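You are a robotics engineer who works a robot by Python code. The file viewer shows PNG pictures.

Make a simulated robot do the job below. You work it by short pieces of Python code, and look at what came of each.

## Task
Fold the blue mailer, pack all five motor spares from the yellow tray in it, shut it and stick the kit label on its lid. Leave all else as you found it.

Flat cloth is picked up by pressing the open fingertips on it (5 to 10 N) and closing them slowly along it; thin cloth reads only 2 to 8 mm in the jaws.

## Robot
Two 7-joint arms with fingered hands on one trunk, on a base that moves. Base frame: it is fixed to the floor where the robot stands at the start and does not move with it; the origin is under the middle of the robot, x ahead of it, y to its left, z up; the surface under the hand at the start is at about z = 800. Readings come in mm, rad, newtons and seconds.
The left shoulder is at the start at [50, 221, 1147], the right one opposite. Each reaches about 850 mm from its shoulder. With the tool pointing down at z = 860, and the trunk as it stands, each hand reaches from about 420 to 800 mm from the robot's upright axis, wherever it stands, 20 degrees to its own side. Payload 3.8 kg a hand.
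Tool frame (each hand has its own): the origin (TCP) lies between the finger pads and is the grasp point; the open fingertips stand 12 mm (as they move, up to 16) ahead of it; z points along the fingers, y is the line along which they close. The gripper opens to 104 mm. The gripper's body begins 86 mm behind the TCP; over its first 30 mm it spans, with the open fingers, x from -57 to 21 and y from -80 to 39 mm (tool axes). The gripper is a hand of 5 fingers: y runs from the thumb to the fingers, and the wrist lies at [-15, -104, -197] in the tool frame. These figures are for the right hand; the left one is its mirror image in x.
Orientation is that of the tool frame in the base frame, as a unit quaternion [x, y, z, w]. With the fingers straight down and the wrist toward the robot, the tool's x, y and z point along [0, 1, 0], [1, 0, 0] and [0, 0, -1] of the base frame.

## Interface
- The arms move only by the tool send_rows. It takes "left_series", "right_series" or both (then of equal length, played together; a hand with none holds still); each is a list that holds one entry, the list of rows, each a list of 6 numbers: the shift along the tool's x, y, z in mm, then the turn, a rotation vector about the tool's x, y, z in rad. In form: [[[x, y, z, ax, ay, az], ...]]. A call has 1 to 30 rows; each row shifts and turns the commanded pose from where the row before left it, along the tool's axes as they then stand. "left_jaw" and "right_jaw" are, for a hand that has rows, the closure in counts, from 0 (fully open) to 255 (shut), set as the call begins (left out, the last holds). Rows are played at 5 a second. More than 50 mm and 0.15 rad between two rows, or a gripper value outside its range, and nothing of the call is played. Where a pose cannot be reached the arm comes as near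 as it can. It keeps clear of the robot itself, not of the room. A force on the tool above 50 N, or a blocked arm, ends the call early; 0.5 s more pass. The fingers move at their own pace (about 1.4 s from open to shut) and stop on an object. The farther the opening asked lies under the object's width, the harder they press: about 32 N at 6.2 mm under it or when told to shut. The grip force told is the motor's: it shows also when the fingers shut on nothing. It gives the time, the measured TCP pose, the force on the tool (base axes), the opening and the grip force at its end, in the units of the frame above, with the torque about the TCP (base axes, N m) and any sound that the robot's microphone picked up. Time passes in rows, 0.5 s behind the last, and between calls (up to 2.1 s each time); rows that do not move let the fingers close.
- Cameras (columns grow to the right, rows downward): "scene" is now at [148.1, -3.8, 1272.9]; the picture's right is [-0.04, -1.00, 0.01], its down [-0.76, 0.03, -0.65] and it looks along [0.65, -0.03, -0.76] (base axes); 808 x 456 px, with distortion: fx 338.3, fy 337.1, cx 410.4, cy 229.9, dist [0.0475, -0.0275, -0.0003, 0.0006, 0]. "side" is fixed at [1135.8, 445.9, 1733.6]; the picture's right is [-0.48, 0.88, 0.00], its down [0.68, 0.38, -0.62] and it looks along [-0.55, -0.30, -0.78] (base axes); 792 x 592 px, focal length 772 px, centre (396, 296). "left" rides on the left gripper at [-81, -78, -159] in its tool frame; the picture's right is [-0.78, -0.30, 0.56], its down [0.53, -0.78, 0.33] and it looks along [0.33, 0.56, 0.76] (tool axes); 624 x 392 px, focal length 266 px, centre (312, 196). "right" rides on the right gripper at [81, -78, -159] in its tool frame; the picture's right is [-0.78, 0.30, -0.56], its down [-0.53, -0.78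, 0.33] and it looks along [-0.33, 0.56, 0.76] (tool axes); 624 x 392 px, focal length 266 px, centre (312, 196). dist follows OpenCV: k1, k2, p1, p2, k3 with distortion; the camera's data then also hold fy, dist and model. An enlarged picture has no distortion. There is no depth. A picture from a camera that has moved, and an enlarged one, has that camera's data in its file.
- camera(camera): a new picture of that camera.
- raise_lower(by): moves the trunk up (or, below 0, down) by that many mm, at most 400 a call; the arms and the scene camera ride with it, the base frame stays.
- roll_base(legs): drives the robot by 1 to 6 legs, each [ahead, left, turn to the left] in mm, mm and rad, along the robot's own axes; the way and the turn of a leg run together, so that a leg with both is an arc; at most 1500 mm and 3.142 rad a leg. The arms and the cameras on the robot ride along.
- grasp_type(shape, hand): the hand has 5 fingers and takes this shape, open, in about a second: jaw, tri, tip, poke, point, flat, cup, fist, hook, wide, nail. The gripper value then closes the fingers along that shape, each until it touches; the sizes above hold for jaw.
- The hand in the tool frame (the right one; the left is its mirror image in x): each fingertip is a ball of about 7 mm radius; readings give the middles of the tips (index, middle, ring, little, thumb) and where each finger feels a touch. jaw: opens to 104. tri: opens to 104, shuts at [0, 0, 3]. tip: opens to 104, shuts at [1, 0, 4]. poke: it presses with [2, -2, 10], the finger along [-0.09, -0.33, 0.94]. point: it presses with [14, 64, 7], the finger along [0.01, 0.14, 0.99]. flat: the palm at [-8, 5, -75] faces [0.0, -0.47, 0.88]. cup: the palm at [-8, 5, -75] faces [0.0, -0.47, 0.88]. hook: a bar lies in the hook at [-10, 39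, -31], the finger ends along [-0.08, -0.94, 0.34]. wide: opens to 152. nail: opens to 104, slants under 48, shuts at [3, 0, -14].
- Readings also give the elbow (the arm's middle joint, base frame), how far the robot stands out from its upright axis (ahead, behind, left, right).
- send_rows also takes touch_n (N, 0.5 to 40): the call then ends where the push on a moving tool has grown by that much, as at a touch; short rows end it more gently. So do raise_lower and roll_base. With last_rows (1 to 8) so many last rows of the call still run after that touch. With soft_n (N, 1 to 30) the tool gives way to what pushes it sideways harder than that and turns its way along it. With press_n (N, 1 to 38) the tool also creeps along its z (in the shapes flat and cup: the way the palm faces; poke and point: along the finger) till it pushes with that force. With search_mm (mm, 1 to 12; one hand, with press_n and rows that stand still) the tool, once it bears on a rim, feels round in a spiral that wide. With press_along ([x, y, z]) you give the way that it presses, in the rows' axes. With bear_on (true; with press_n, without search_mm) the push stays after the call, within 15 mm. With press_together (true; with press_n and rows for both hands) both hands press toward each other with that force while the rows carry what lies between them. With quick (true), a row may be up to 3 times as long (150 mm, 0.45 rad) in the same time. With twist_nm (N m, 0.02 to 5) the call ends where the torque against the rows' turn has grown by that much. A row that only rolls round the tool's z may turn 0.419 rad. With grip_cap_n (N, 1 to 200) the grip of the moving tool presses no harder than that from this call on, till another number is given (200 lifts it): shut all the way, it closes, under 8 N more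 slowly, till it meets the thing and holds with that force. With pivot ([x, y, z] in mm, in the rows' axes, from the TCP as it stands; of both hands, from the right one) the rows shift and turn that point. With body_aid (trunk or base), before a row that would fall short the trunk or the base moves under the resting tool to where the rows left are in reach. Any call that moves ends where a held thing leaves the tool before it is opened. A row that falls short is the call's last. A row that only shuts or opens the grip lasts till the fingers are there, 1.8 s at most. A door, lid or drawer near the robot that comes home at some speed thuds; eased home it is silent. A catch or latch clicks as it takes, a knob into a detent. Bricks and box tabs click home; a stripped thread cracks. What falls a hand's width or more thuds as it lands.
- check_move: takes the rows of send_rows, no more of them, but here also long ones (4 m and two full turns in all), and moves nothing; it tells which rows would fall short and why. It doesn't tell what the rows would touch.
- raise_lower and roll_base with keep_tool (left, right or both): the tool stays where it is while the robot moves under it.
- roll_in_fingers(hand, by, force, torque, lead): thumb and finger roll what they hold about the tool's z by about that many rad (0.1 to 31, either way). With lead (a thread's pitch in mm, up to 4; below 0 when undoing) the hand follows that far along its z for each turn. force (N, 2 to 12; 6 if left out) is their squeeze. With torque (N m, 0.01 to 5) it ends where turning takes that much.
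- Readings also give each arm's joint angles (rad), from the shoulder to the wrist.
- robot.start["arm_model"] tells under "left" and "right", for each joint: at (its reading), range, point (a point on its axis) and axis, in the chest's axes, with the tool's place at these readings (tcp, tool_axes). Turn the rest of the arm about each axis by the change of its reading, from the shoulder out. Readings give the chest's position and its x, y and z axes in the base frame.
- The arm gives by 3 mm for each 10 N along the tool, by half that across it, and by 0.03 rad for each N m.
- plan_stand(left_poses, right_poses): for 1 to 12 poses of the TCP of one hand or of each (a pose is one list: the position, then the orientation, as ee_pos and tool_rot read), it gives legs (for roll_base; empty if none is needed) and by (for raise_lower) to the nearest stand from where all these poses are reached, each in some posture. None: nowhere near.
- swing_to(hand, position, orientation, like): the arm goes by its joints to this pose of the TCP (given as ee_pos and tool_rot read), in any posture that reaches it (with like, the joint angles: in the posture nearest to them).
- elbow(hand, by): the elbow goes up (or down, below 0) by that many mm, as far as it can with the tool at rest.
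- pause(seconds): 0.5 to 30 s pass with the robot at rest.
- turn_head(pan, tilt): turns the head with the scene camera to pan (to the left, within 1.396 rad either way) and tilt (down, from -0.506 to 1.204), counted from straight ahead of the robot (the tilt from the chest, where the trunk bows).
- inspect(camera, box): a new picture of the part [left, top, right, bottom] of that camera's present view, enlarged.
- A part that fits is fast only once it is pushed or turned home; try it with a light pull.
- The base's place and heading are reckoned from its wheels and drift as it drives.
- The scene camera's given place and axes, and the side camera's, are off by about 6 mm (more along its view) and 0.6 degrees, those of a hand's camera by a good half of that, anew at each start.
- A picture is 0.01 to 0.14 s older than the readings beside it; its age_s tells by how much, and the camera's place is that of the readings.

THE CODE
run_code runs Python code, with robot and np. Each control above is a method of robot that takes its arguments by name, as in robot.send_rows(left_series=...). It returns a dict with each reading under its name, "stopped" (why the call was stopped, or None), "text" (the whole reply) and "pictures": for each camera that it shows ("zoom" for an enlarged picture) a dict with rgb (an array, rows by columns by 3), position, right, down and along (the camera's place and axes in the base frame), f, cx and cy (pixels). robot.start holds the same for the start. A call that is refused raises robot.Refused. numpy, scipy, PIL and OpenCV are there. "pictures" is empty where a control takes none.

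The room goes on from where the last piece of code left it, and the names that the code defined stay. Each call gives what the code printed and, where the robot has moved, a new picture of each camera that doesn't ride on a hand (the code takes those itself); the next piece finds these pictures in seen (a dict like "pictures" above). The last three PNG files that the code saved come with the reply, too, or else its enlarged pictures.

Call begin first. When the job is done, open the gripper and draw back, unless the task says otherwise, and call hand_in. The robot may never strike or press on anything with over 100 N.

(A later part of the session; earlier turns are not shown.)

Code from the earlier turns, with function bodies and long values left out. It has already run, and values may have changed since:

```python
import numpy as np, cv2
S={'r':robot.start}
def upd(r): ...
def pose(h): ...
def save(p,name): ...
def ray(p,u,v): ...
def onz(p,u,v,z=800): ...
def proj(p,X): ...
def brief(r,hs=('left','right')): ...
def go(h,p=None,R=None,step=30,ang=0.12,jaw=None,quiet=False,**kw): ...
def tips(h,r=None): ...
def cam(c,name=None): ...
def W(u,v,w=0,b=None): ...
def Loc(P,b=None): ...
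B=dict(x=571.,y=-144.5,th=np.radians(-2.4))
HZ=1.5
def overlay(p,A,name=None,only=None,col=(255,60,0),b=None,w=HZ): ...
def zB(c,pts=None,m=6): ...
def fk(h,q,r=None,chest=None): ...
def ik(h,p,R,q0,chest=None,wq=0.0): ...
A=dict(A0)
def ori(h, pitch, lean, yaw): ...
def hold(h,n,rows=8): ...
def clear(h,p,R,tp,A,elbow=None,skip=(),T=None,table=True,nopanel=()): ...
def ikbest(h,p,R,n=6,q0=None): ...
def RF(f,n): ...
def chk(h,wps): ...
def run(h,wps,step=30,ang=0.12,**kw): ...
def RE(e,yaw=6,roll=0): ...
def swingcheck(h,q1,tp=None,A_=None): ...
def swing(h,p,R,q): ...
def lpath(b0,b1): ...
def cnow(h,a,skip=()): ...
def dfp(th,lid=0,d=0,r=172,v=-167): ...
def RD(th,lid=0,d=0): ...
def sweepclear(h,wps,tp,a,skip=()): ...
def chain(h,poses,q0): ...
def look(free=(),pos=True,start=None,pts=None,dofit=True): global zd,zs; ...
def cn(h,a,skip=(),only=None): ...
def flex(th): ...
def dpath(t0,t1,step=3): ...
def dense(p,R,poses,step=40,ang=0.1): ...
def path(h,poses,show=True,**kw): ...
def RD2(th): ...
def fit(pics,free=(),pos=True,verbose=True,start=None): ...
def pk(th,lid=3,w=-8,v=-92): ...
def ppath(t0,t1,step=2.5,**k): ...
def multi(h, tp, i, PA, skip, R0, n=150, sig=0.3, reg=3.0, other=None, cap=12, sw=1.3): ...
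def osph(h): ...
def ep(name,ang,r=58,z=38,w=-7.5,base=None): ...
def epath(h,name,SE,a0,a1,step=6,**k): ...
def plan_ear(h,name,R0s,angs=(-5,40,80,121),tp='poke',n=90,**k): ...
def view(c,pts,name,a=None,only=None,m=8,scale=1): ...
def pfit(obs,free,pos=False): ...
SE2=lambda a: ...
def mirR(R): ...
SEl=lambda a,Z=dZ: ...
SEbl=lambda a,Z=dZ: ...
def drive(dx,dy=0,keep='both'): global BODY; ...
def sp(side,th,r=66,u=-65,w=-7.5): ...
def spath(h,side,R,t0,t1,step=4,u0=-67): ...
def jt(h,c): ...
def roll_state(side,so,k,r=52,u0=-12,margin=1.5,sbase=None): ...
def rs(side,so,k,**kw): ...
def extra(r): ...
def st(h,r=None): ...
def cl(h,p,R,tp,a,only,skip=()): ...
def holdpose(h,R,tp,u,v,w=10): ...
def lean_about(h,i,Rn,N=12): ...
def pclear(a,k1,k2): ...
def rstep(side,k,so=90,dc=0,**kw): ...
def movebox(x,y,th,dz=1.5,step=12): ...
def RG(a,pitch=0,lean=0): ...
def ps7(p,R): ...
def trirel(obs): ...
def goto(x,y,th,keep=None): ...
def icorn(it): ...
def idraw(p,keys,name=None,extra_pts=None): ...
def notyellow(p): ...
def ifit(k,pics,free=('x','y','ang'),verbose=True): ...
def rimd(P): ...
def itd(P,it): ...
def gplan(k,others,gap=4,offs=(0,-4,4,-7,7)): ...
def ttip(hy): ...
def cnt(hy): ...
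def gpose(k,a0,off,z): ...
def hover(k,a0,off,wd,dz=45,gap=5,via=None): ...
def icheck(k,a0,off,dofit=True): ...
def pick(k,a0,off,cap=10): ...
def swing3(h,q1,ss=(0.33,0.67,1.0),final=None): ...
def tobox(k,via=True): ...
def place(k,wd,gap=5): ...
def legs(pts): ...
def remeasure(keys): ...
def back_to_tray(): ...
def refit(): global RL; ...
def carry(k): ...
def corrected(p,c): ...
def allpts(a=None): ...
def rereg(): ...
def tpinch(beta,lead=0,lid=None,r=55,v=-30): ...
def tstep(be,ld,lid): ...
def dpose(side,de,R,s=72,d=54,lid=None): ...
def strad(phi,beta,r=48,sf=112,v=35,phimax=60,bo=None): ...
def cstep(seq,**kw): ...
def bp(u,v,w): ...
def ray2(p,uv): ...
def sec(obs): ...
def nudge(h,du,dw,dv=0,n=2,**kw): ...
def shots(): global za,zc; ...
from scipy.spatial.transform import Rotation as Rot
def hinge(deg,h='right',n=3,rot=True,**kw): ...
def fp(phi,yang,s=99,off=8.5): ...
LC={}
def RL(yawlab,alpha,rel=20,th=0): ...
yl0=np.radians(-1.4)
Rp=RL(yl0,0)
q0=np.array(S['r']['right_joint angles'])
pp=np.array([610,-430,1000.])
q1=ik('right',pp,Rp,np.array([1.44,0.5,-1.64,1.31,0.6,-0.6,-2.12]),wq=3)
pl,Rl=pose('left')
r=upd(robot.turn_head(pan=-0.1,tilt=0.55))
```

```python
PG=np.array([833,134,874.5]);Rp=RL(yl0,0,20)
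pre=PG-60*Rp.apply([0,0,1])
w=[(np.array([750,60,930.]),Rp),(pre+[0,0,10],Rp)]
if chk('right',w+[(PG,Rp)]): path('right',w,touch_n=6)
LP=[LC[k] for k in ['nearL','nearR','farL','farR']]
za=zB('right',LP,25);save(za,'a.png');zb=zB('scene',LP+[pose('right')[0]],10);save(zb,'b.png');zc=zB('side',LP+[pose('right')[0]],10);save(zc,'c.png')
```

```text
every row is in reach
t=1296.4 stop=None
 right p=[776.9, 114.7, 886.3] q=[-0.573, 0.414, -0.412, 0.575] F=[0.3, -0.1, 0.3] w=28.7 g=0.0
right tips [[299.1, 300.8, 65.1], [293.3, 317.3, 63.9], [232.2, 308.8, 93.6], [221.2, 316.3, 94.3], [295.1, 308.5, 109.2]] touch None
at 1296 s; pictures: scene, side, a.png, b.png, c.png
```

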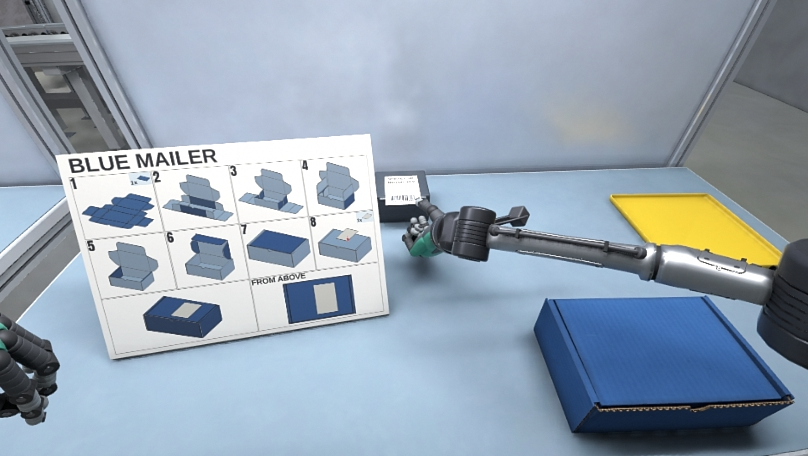

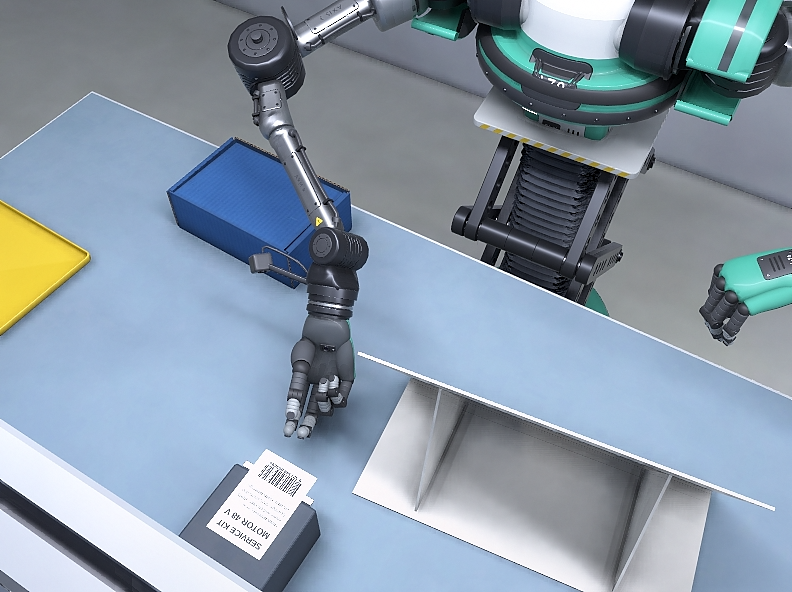

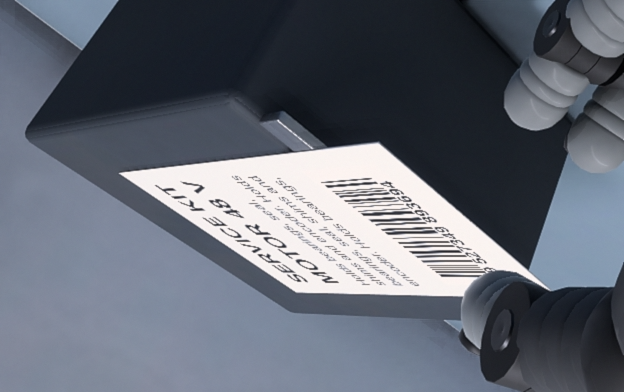

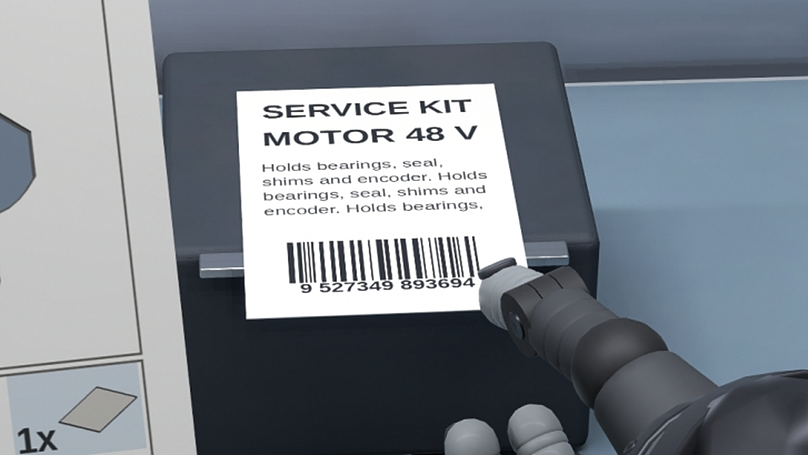

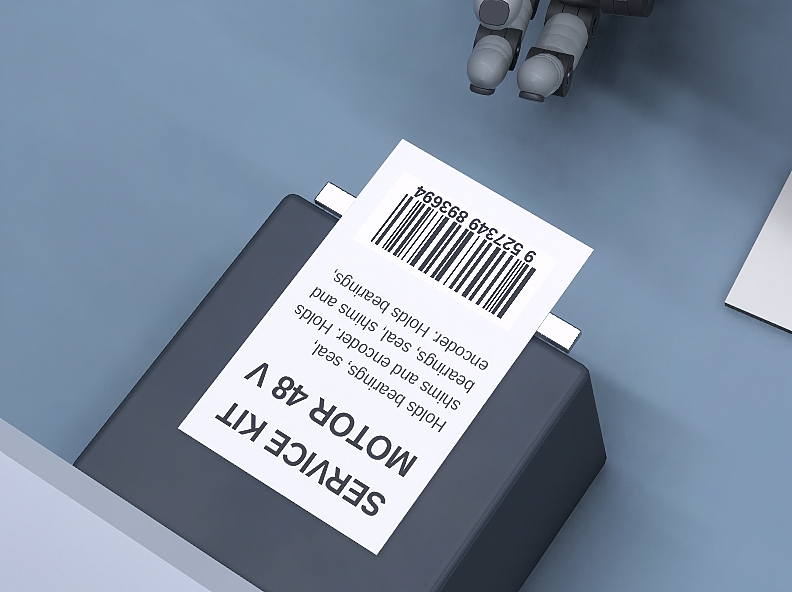

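```python
from scipy.optimize import least_squares
def labpts(x):
    c,s=np.cos(x[3]),np.sin(x[3]);o=x[:3]
    return {k:o+np.array([c*a-s*b,s*a+c*b,0]) for k,(a,b) in dict(nearL=(0,38),nearR=(0,-38),farL=(114.3,38),farR=(114.3,-38)).items()}
obsA=[(za,'nearR',(379,142)),(za,'farR',(119,172)),(za,'farL',(297,292))]
obsB=[(zb,'nearL',(246,319)),(zb,'farL',(236,92)),(zb,'farR',(494,84))]
obsC=[(zc,'nearL',(594,249)),(zc,'nearR',(402,139)),(zc,'farL',(377,555)),(zc,'farR',(178,429))]
def fitlab(obs,z=None):
    def f(x):
        P=labpts(x);e=[]
        for p,k,uv in obs:
            o,d=ray(p,*uv);e+=list(np.cross(P[k]-o,d))
        if z: e.append((x[2]-z)*10)
        return e
    s=least_squares(f,[823,134,874,-0.02]);print(s.x[:3].round(1),np.degrees(s.x[3]).round(2),np.abs(s.fun).max().round(1));return s.x
xa=fitlab(obsA);fitlab(obsA+obsB);fitlab(obsB,874.5);fitlab(obsC,874.5);fitlab(obsA,874.5)
T=np.array(tips('right'))
print(T.round(1))
for i,uv in [(0,(485,68)),(1,(539,75))]: print('side',onz(zc,*uv,T[i][2]).round(1)-T[i].round(1))
for i,uv in [(0,(532,427)),(1,(472,444))]: print('scene',onz(zb,*uv,T[i][2]).round(1)-T[i].round(1))
print(proj(za,T[[0,1,4]]))
```

```text
[819.6 141.2 876.2] -0.9 0.2
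[819.  140.7 876.8] -1.02 0.6
[823.2 140.5 874.5] -1.16 0.2
[825.1 131.3 874.5] -1.82 0.1
[823.3 143.4 874.5] -1.01 0.6
[[782.7 107.6 865.1]
 [778.1 124.5 863.9]
 [716.5 120.6 893.6]
 [706.1 128.8 894.3]
 [779.2 115.6 909.2]]
side [ 2.4 -8.9  0. ]
side [-0.1 -8.8  0. ]
scene [0.9 0.  0. ]
scene [ 1.2 -1.   0. ]
[[527.56846668  94.3923528 ]
 [588.68691221 132.04424799]
 [495.38558452 304.05683553]]
at 1296 s; pictures: none, as the robot has not moved
```

```python
yl0=np.radians(-1.0);Rp=RL(yl0,0,20);PG=np.array([830.5,141,876.])
r=path('right',[(PG-np.array([30,4,0]),Rp),(PG,Rp)],touch_n=2.5)
LP=list(labpts(np.array([821,141,876,yl0])).values())
def lshots(pts=None):
    global za,zb,zc
    pts=LP if pts is None else pts
    za=zB('right',pts,25);save(za,'a.png');zb=zB('scene',pts+[pose('right')[0]],10);save(zb,'b.png');zc=zB('side',pts+[pose('right')[0]],14);save(zc,'c.png')
lshots()
```

```text
t=1299.4 stop=None
 right p=[830.1, 140.3, 874.5] q=[-0.575, 0.41, -0.41, 0.577] F=[0.2, 0.9, -0.2] w=28.7 g=0.0
right tips [[350.4, 330.3, 53.3], [344.4, 346.7, 52.1], [283.3, 337.7, 81.6], [272.3, 345.0, 82.3], [346.2, 338.0, 97.4]] touch None
at 1299 s; pictures: scene, side, a.png, b.png, c.png
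```

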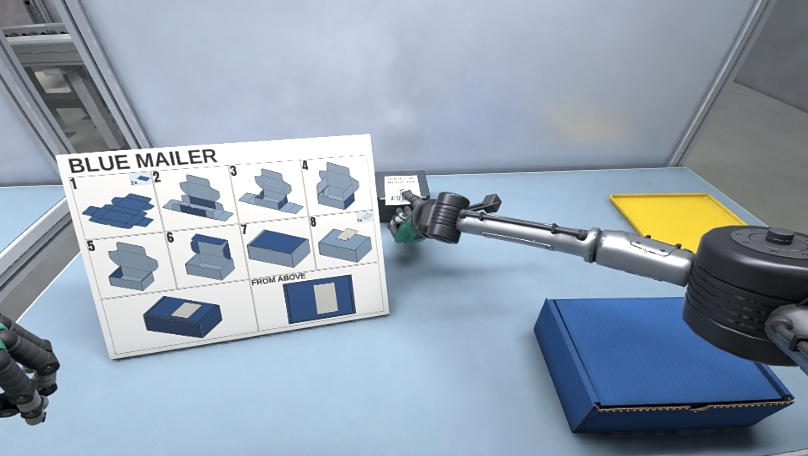

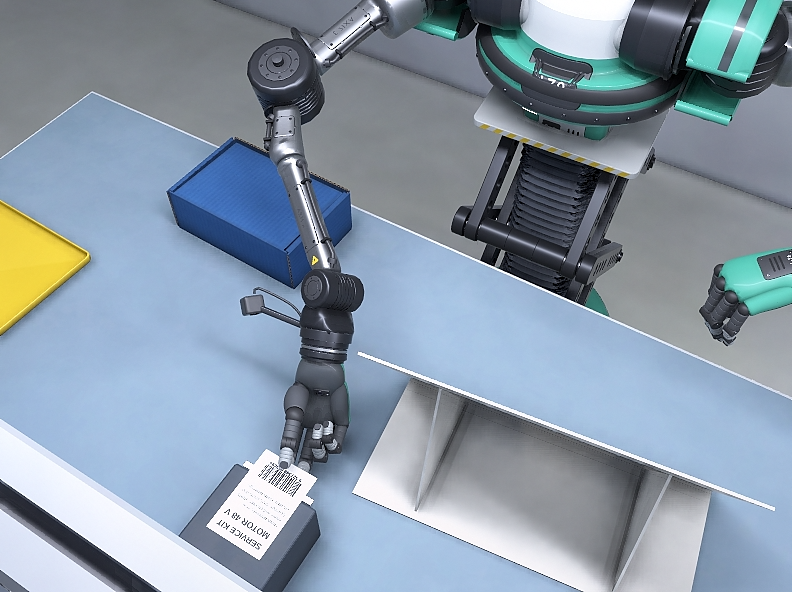

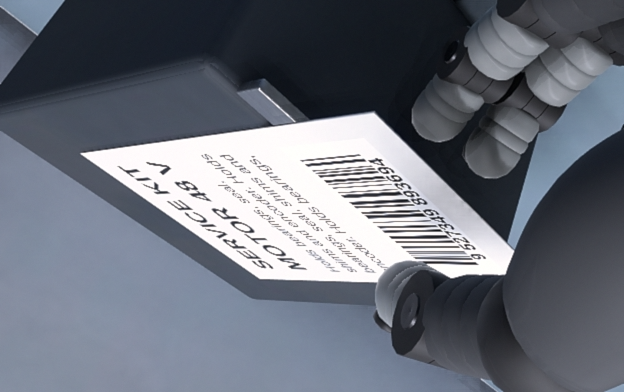

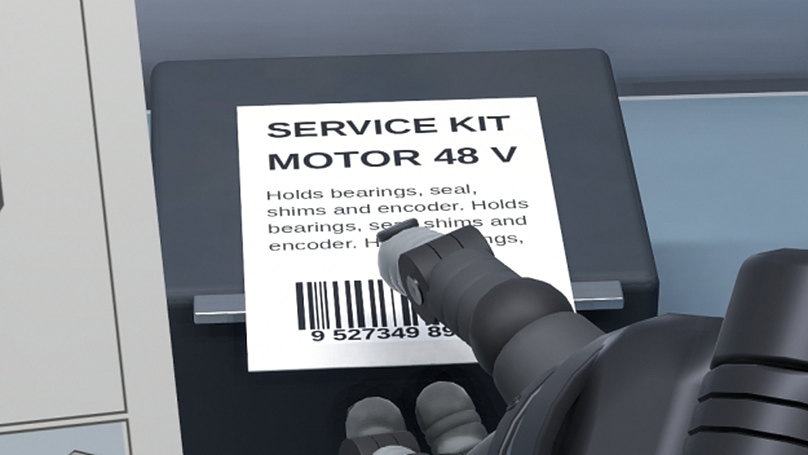

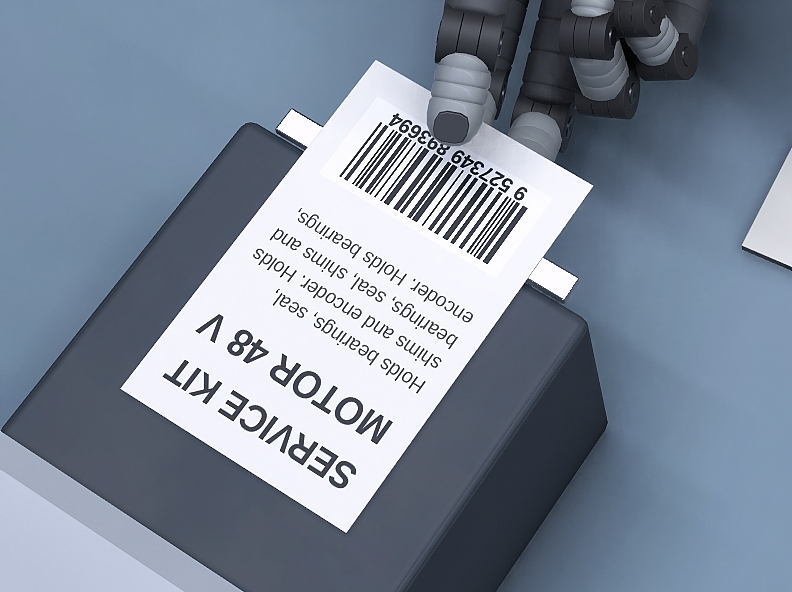

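```python
obsA=[(za,'nearR',(373,111)),(za,'farR',(80,153)),(za,'farL',(254,280))]
obsB=[(zb,'nearL',(248,371)),(zb,'farL',(236,106)),(zb,'farR',(537,97))]
fitlab(obsA);xl=fitlab(obsA+obsB);print(np.array(tips('right')).round(1))
r=go('right',np.array([xl[0]+10.5,xl[1],xl[2]+1]),Rp)
r=upd(robot.send_rows(right_series=[[[0]*6]],right_jaw=225,grip_cap_n=7));brief(r,['right']);print(np.array(tips('right')).round(1))
r=upd(robot.send_rows(right_series=[[[0]*6]*3],right_jaw=255,grip_cap_n=7));print(r['text'][300:1200])
lshots()
```

```text
[821.3 141.8 876.5] -1.42 0.9
[819.9 140.8 876.9] -1.21 1.0
[[836.  133.3 853.3]
 [831.2 150.  852.1]
 [769.6 145.6 881.6]
 [759.2 153.7 882.3]
 [832.4 141.3 897.4]]
t=1300.0 stop=None
 right p=[830.6, 141.2, 878.4] q=[0.577, -0.41, 0.412, -0.573] F=[0.1, 0.8, 0.6] w=28.7 g=0.0
t=1301.1 stop=None
 right p=[830.6, 141.2, 878.4] q=[0.578, -0.409, 0.412, -0.574] F=[-0.5, 0.3, -0.1] w=11.8 g=0.1
[[837.1 133.6 865.1]
 [831.7 150.6 865.4]
 [770.1 146.6 885.6]
 [759.7 157.  886.3]
 [833.9 142.2 891.4]]
], [26.6, 3.2, -0.7], [43.6, 5.3, -12.0], [2.0, 8.2, -1.5]]
left_joint angles: [1.302, 2.028, -1.281, 2.285, -0.867, 0.92, 2.112]
left_elbow: [45.0, 693.2, 1194.4]
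right_ee_pos: [830.7, 141.2, 878.5]
right_tool_rot: [0.578, -0.409, 0.412, -0.574]
right_wrist_force: [0.2, 0.2, 0.3]
right_mean force: [0.11, 0.13, -0.18]
right_torque: [0.0, -0.01, -0.03]
right_width: 0.2
right_grasp_force: 6.9
right_shape: tri
right_fingertips: [[9.0, 5.7, 3.9], [-9.9, 6.3, 4.2], [-25.1, -7.8, -60.8], [-36.2, -8.3, -67.0], [-0.1, -4.8, 2.9]]
right_touch: [[9.2, 1.2, 3.8], [-8.9, -0.3, 2.8], -, -, [-0.4, 0.7, 3.3]]
right_joint angles: [1.426, 0.476, -1.618, 1.288, 0.611, -0.621, -2.154]
right_elbow: [408.1, -131.3, 1066.3]
right joints allow a turn about the tool's z of: [0.524, -2.618]
trunk travel left (down, up): [-224.0, 232.0]
robot x, y, heading: [89.7, 196.7, 0.011]
stands out: [755.0, 392.0, 559.0, 3
at 1303 s; pictures: scene, side, a.png, b.png, c.png
```

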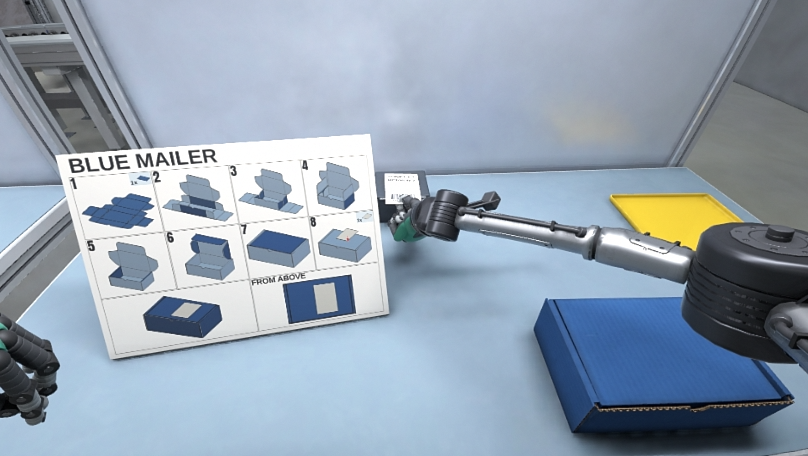

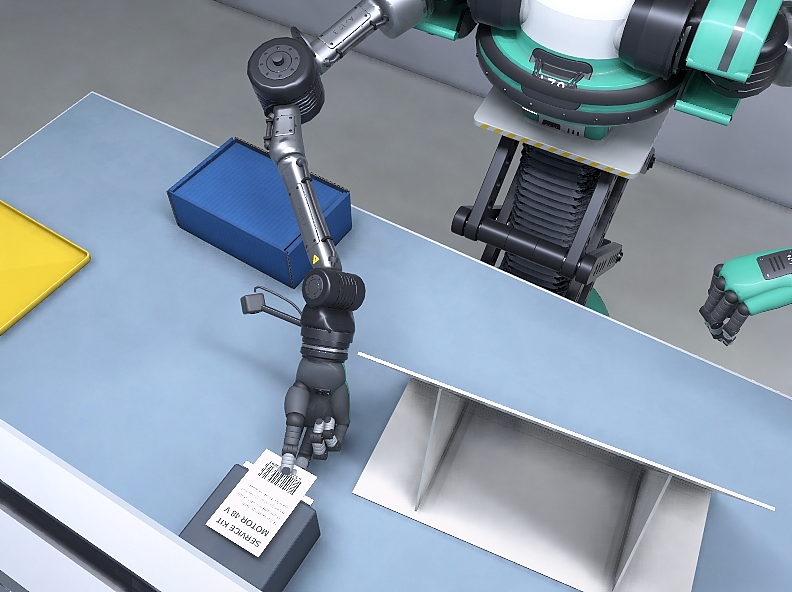

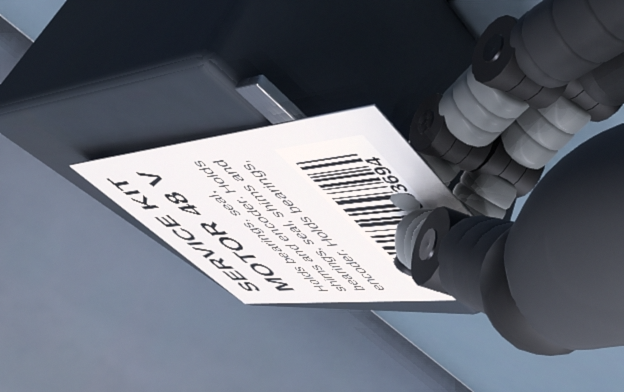

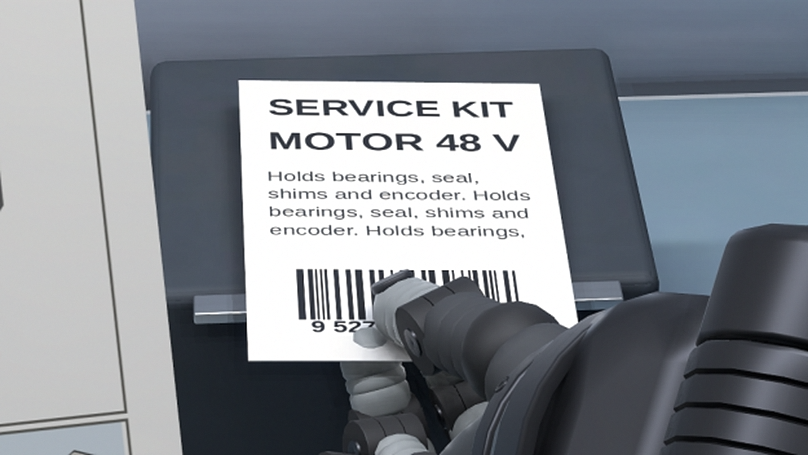

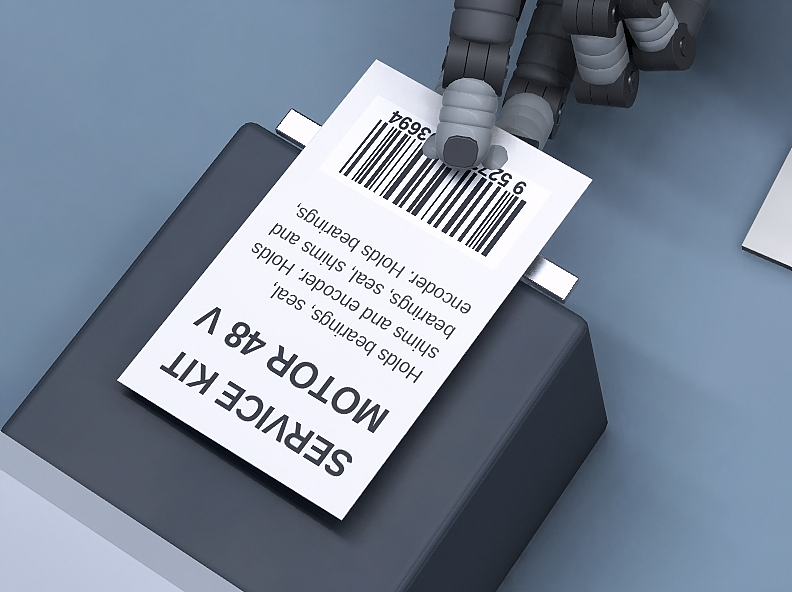

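```python
p,R=pose('right')
r=path('right',[(p+[-6,0,10],R),(p+[-25,-10,35],R)],touch_n=3)
p1,_=pose('right');LP=[x+p1-p for x in LP];lshots()
```

```text
t=1304.8 stop=None
 right p=[804.7, 130.5, 913.1] q=[0.579, -0.408, 0.411, -0.574] F=[-0.1, -0.6, 0.8] w=0.2 g=7.1
right tips [[326.5, 318.5, 107.5], [319.3, 335.9, 106.7], [249.6, 321.9, 117.8], [240.1, 331.2, 118.3], [322.0, 326.5, 117.9]] touch [[325.9, 318.3, 112.3], [318.3, 334.9, 113.3], None, None, [322.0, 327.0, 112.6]]
at 1305 s; pictures: scene, side, a.png, b.png, c.png
```

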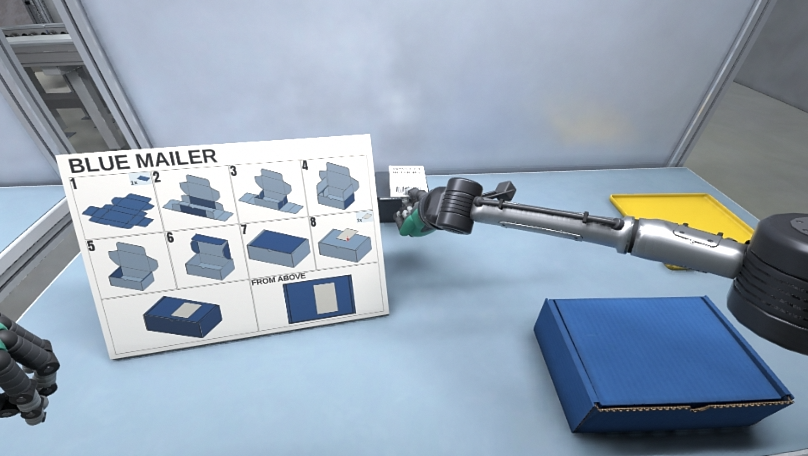

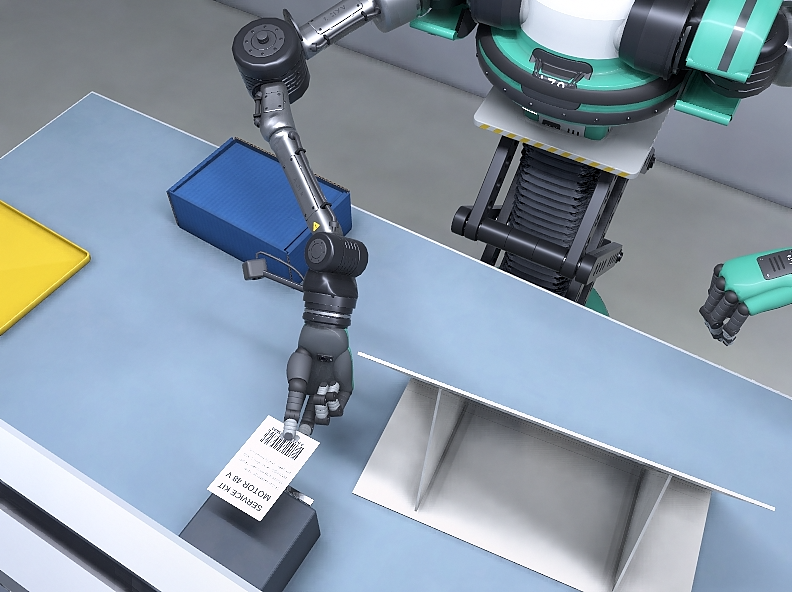

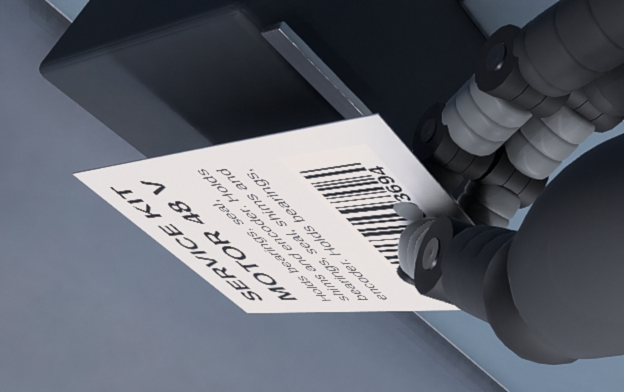

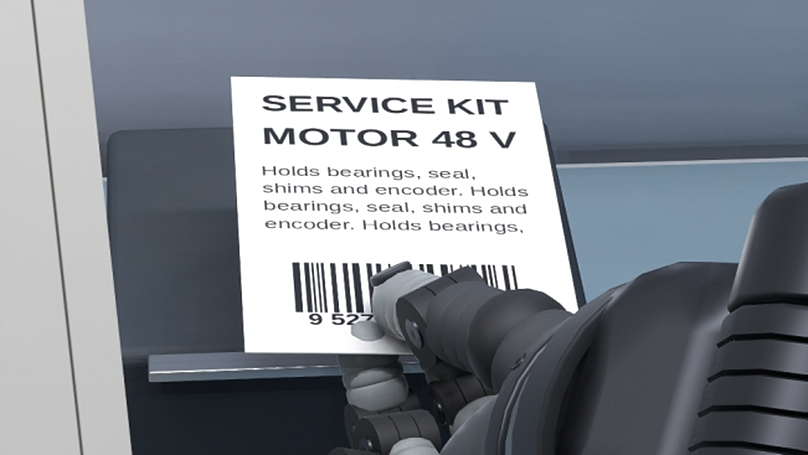

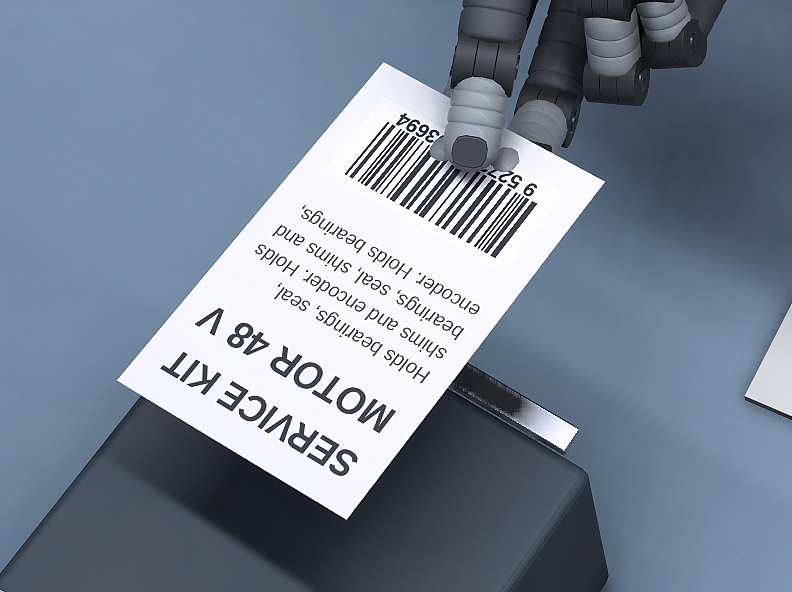

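```python
LK=dict(nearL=(-57.15,38,0),nearR=(-57.15,-38,0),farL=(57.15,38,0),farR=(57.15,-38,0))
def fit6(obs,x0,sidefree=True,show=True):
    def f(x):
        Q=Rot.from_rotvec(x[3:6]);e=[]
        for p,k,uv in obs:
            o,d=ray(p,*uv);P=x[:3]+Q.apply(LK[k])
            if p['name']=='side': P=P+np.r_[x[6:8],0]
            e+=list(np.cross(P-o,d))
        return e+list(x[6:8]*(0.01 if sidefree else 10))
    s=least_squares(f,list(x0)+[0,0,0,0,0]);Q=Rot.from_rotvec(s.x[3:6])
    if show: print(s.x[:3].round(1),'ypr',Q.as_euler('ZYX',degrees=True).round(2),'sideoff',s.x[6:].round(1),'res',np.abs(s.fun).max().round(2))
    return s.x[:3],Q
oA=[(za,'nearR',(378,113)),(za,'farR',(73,173)),(za,'farL',(248,313))]
oB=[(zb,'nearL',(245,352)),(zb,'farL',(230,76)),(zb,'farR',(535,82))]
oC=[(zc,'nearL',(605,181)),(zc,'nearR',(384,62)),(zc,'farL',(347,519)),(zc,'farR',(117,381))]
fit6(oA,[850,130,915]);fit6(oA+oB,[850,130,915]);c,Q=fit6(oA+oB+oC,[850,130,915])
p,R=pose('right');cT=R.inv().apply(c-p);QT=R.inv()*Q;print(cT.round(1),QT.as_matrix().round(3))
def held():
    p,R=pose('right');return p+R.apply(cT),R*QT
def heldpts():
    c,Q=held();return [c+Q.apply(v) for v in LK.values()]
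def toolfor(c,Q):
    R=Q*QT.inv();return c-R.apply(cT),R
def place(alpha,h=0,du=0,dv=0,dyaw=0):
    Q=Rot.from_rotvec([0,0,B['th']+np.radians(dyaw)])*Rot.from_rotvec([0,np.radians(alpha),0])
    far=W(57.15+du,-20+dv,83+h);return toolfor(far-Q.apply([57.15,0,0]),Q)
pq,Rq=place(20);print(pq,Loc(pq))
for bx,by in [(-60,-60),(-90,-60),(-90,-120),(-120,-60),(-60,20)]:
    off=np.array([bx-89.7,by-196.7,0]);s=ik('right',pq-off,Rq,np.array(S['r']['right_joint angles']),wq=3);print(bx,by,s[0].round(2),round(s[1],1),round(s[3],2))
    pL=W(50,-20,92);RLf=ori('left',10,0,0)
    for yw in [0,25]:
        s=ik('left',pL-off,ori('left',10,0,yw),np.array(S['r']['left_joint angles']),wq=3);print('   left',yw,s[0].round(2),round(s[1],1),round(s[3],2))
```

```text
[851.5 130.1 915.9] ypr [-1.25 -2.11  3.33] sideoff [0. 0.] res 0.0
[850.2 129.4 916.2] ypr [-1.28 -2.12  2.93] sideoff [0. 0.] res 0.32
[850.6 129.7 915.9] ypr [-1.74 -2.44  2.74] sideoff [ 6.2 -8.8] res 0.67
[15.9 -2.8 43. ] [[ 0.358 -0.933  0.037]
 [-0.043 -0.056 -0.998]
 [ 0.933  0.355 -0.06 ]]
[ 420.79556832 -187.9062357   917.51443452] [-39.99329696 -20.6117126  117.51443452]
-60 -60 [ 1.5   1.12 -1.55  2.34  0.96 -1.15 -2.06] 0.0 0.17
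   left 0 [ 1.54  0.04 -1.51  0.81 -1.02  1.03  2.03] 0.0 0.44
   left 25 [ 1.92  0.12 -2.13  1.24 -0.69  0.39  2.52] 0.0 0.44
-90 -60 [ 1.53  1.07 -1.57  2.23  1.   -1.12 -2.11] 0.0 0.28
   left 0 [ 1.56 -0.18 -1.49  0.37 -0.93  1.16  1.82] 0.3 0.22
   left 25 [ 1.78  0.1  -1.95  1.05 -0.85  0.54  2.5 ] 0.0 0.5
-90 -120 [ 1.55  0.86 -1.58  2.18  0.95 -1.2  -1.97] 0.0 0.34
   left 0 [ 1.54  0.09 -1.46  0.71 -0.99  1.14  1.89] 0.0 0.49
   left 25 [ 1.78  0.28 -1.93  1.19 -0.88  0.55  2.46] 0.0 0.54
-120 -60 [ 1.57  1.01 -1.59  2.12  1.05 -1.09 -2.16] 0.0 0.39
   left 0 [ 1.58 -0.26 -1.53  0.2  -0.86  1.16  1.74] 12.0 0.15
   left 25 [ 1.64  0.02 -1.73  0.8  -1.01  0.7   2.43] 0.0 0.42
-60 20 [ 1.47  1.4  -1.52  2.35  1.08 -1.01 -2.31] 0.0 0.16
   left 0 [ 1.56 -0.38 -1.53  0.25 -0.93  1.09  1.88] 2.3 0.02
   left 25 [ 1.82 -0.12 -2.04  0.96 -0.81  0.47  2.64] 0.0 0.28
at 1305 s; pictures: none, as the robot has not moved
```

```python
p,R=pose('right')
w=[(p+[-20,-60,30],R),(np.array([700,-20,990.]),R)]
if chk('right',w): path('right',w)
r=upd(robot.grasp_type(shape='poke',hand='left'));print(r['left_fingertips'])
legs([(-90,190),(-90,-120)])
r=upd(robot.turn_head(pan=-0.05,tilt=0.65));brief(r,['right','left'])
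print(A)
```

```text
every row is in reach
t=1306.6 stop=None
 right p=[699.3, -20.4, 989.4] q=[0.578, -0.409, 0.412, -0.574] F=[0.0, 0.0, -0.7] w=0.2 g=7.1
right tips [[232.5, 160.2, 183.8], [225.4, 177.7, 183.0], [155.7, 163.9, 194.1], [146.1, 173.2, 194.5], [228.0, 168.2, 194.2]] touch [[232.2, 159.3, 188.0], [224.7, 176.7, 189.4], None, None, [228.4, 168.6, 189.5]]
[[-2.2, 1.5, 3.3], [9.3, -4.0, -42.0], [25.0, -7.2, -53.4], [36.7, -9.2, -57.5], [-10.2, 0.5, -39.0]]
base [-90.6, -124.0, 0.02] None
t=1313.1 stop=None
 right p=[517.2, -340.4, 988.6] q=[0.579, -0.408, 0.41, -0.575] F=[-0.5, 0.3, -0.5] w=0.2 g=6.4
 left p=[232.1, 202.1, 951.4] q=[0.962, 0.27, 0.011, 0.043] F=[0.2, 0.0, 0.3] w=0.0 g=0.0
{'f': 87, 'b': 87.5, 'efl': 90, 'efr': 90, 'ebl': 90, 'ebr': 90, 'sl': 90, 'sr': 90, 'tl': 90, 'tr': 90, 'il': 90, 'ir': 90, 'lid': 60.5, 'dl': np.float64(88.6), 'dr': np.float64(88.0), 'tuck': 92, 'beta': 0}
at 1313 s; pictures: scene, side
```

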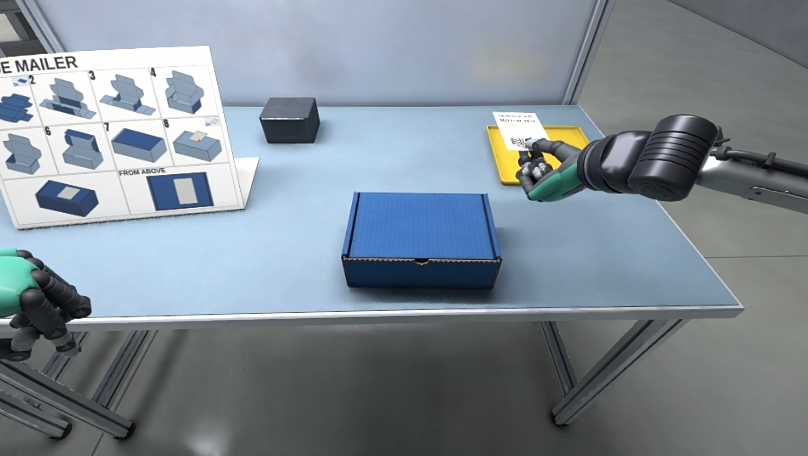

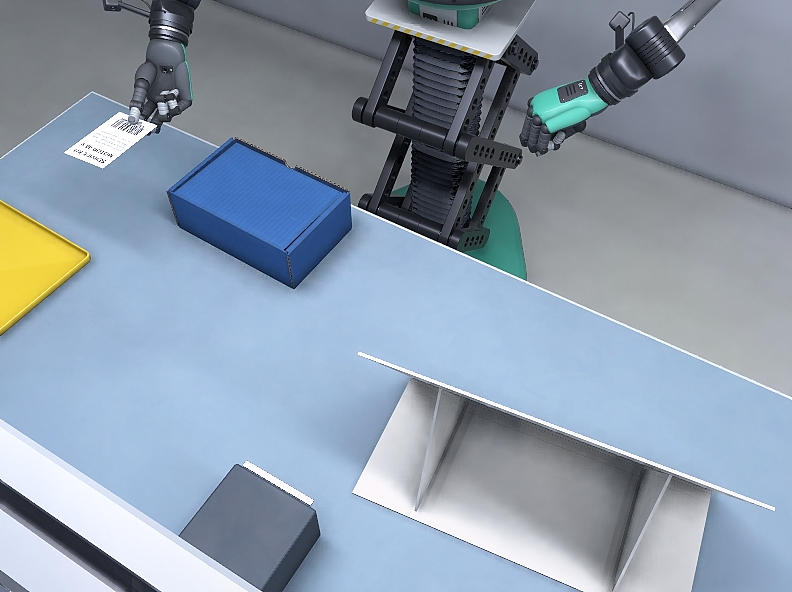

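```python
A.update(lid=93.5,tuck=92)
BP=[W(a,b,c) for a in (-85,85) for b in (-125,125) for c in (0,85)]
zs=zB('scene',BP,6);zd=zB('side',BP,6);save(zs,'a.png');save(zd,'b.png')
B0=dict(B);fit([zd],[],True);Bside=dict(B);B.update(B0);fit([zs],[],True);overlay(zs,A,'c.png')
```

```text
Traceback (most recent call last):
  File "code41", line 4, in frames
    T=_frames0({k:v for k,v in A.items() if k!='beta'})
  File "code16", line 9, in frames
    T['f']=hinge([-76.5,0],[0,1,0],A['f']);T['b']=hinge([76.5,0],[0,-1,0],A['b'])
           ~~~~~^^^^^^^^^^^^^^^^^^^^^^^^^^
  File "code208", line 3, in hinge
    p,R=pose(h);c=W(81,0,82.5);axv=Wd(0,1,0);ps=[]
        ~~~~^^^
  File "code2", line 8, in pose
    r=S['r']; return np.array(r[h+'_ee_pos'],float), Rot.from_quat(r[h+'_tool_rot'])
                                ~^~~~~~~~~~
TypeError: can only concatenate list (not "str") to list
at 1313 s; pictures: a.png, b.png
```

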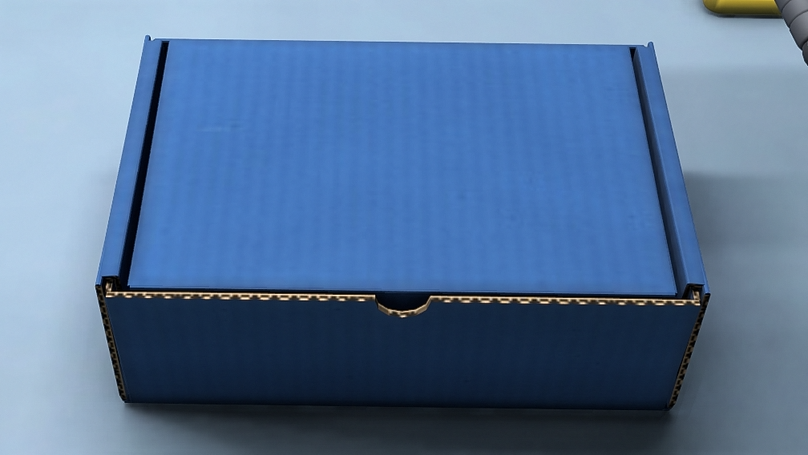

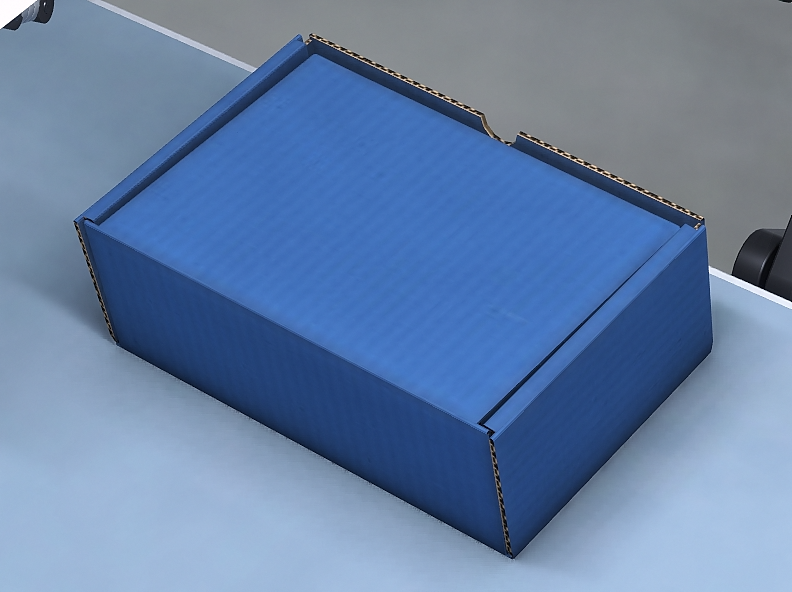

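```python
def hinge(pt,ax,deg):
    T=np.eye(4);R=Rot.from_rotvec(np.array(ax,float)*np.radians(deg)).as_matrix();T[:3,:3]=R;pt=np.array(list(pt)+[HZ],float);T[:3,3]=pt-R@pt;return T
B.update(B0);fit([zd],[],True);Bside=dict(B);B.update(B0);fit([zs],[],True);overlay(zs,A,'c.png')
rereg()
zs=zB('scene',BP,6);zd=zB('side',BP,6);overlay(zs,A,'a.png');overlay(zd,A,'b.png')
```

```text
B=(463.8,-172.3,-4.40 deg) {'f': 87.0, 'b': 87.5, 'efl': 90.0, 'efr': 90.0, 'ebl': 90.0, 'ebr': 90.0, 'sl': 90.0, 'sr': 90.0, 'tl': 90.0, 'tr': 90.0, 'il': 90.0, 'ir': 90.0, 'lid': 93.5, 'dl': 88.6, 'dr': 88.0, 'tuck': 92.0} cost 421
B=(460.2,-168.3,-3.20 deg) {'f': 87.0, 'b': 87.5, 'efl': 90.0, 'efr': 90.0, 'ebl': 90.0, 'ebr': 90.0, 'sl': 90.0, 'sr': 90.0, 'tl': 90.0, 'tr': 90.0, 'il': 90.0, 'ir': 90.0, 'lid': 93.5, 'dl': 88.6, 'dr': 88.0, 'tuck': 92.0} cost 571
side shift -3.6 3.6 0.57
at 1313 s; pictures: c.png, a.png, b.png
```

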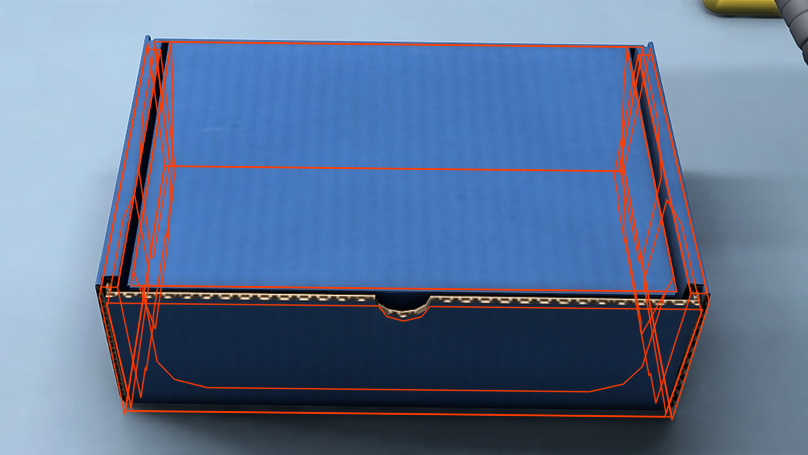

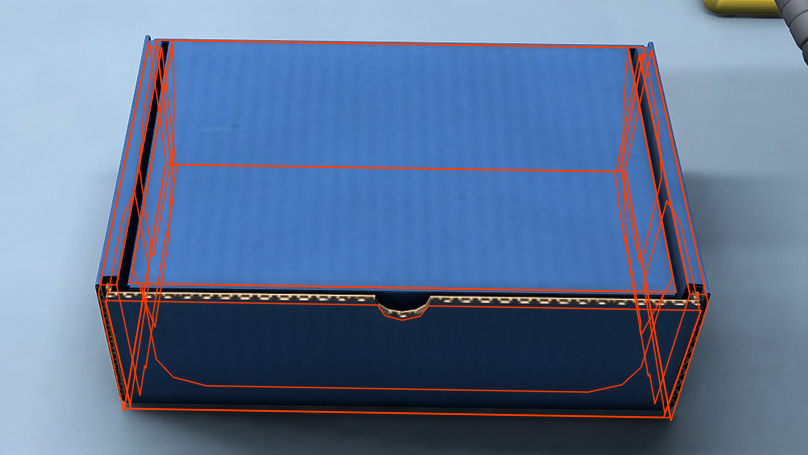

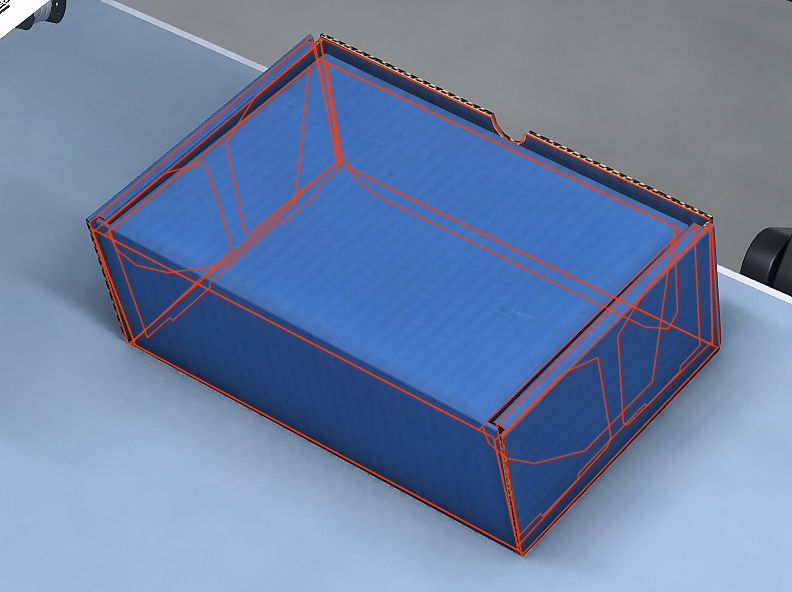

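```python
print(B)
w=[place(10,70,du=10),place(21,35,du=2.5),place(21,14,du=2.5)]
if chk('right',w+[place(21,0)]): path('right',w,touch_n=3)
LP=heldpts();print(np.array([Loc(x) for x in LP]).round(1))
LID=[W(a,b,83) for a in (-82,82) for b in (-122,122)]
za=zB('right',LP+[W(-85,-20,70)],25);save(za,'a.png');zb=zB('scene',LP+LID,4);save(zb,'b.png');zc=zB('side',LP+LID,4);save(zc,'c.png')
for z in (za,zb,zc): print(proj(z,np.array(LP)).round())
```

```text
{'x': np.float64(460.59999999999997), 'y': np.float64(-168.3), 'th': np.float64(-0.06281317007977319)}
every row is in reach
t=1322.2 stop=None
 right p=[422.1, -187.1, 933.1] q=[0.654, -0.516, 0.299, -0.466] F=[0.1, -0.4, 0.5] w=0.2 g=6.7
right tips [[-33.0, -28.5, 125.6], [-39.6, -10.8, 126.6], [-100.3, -20.7, 164.1], [-108.0, -11.3, 168.5], [-32.6, -19.3, 138.0]] touch [[-32.0, -28.4, 130.1], [-37.4, -12.0, 132.7], None, None, [-35.3, -20.7, 131.8]]
[[-47.5  17.4 137.7]
 [-47.4 -58.6 137.9]
 [ 59.4  17.4  97.3]
 [ 59.5 -58.6  97.5]]
[[498. 326.]
 [361. 165.]
 [247. 330.]
 [101. 214.]]
[[353. 194.]
 [601. 197.]
 [356.  73.]
 [561.  75.]]
[[493. 122.]
 [340.  51.]
 [327. 366.]
 [174. 287.]]
at 1322 s; pictures: scene, side, a.png, b.png, c.png
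```

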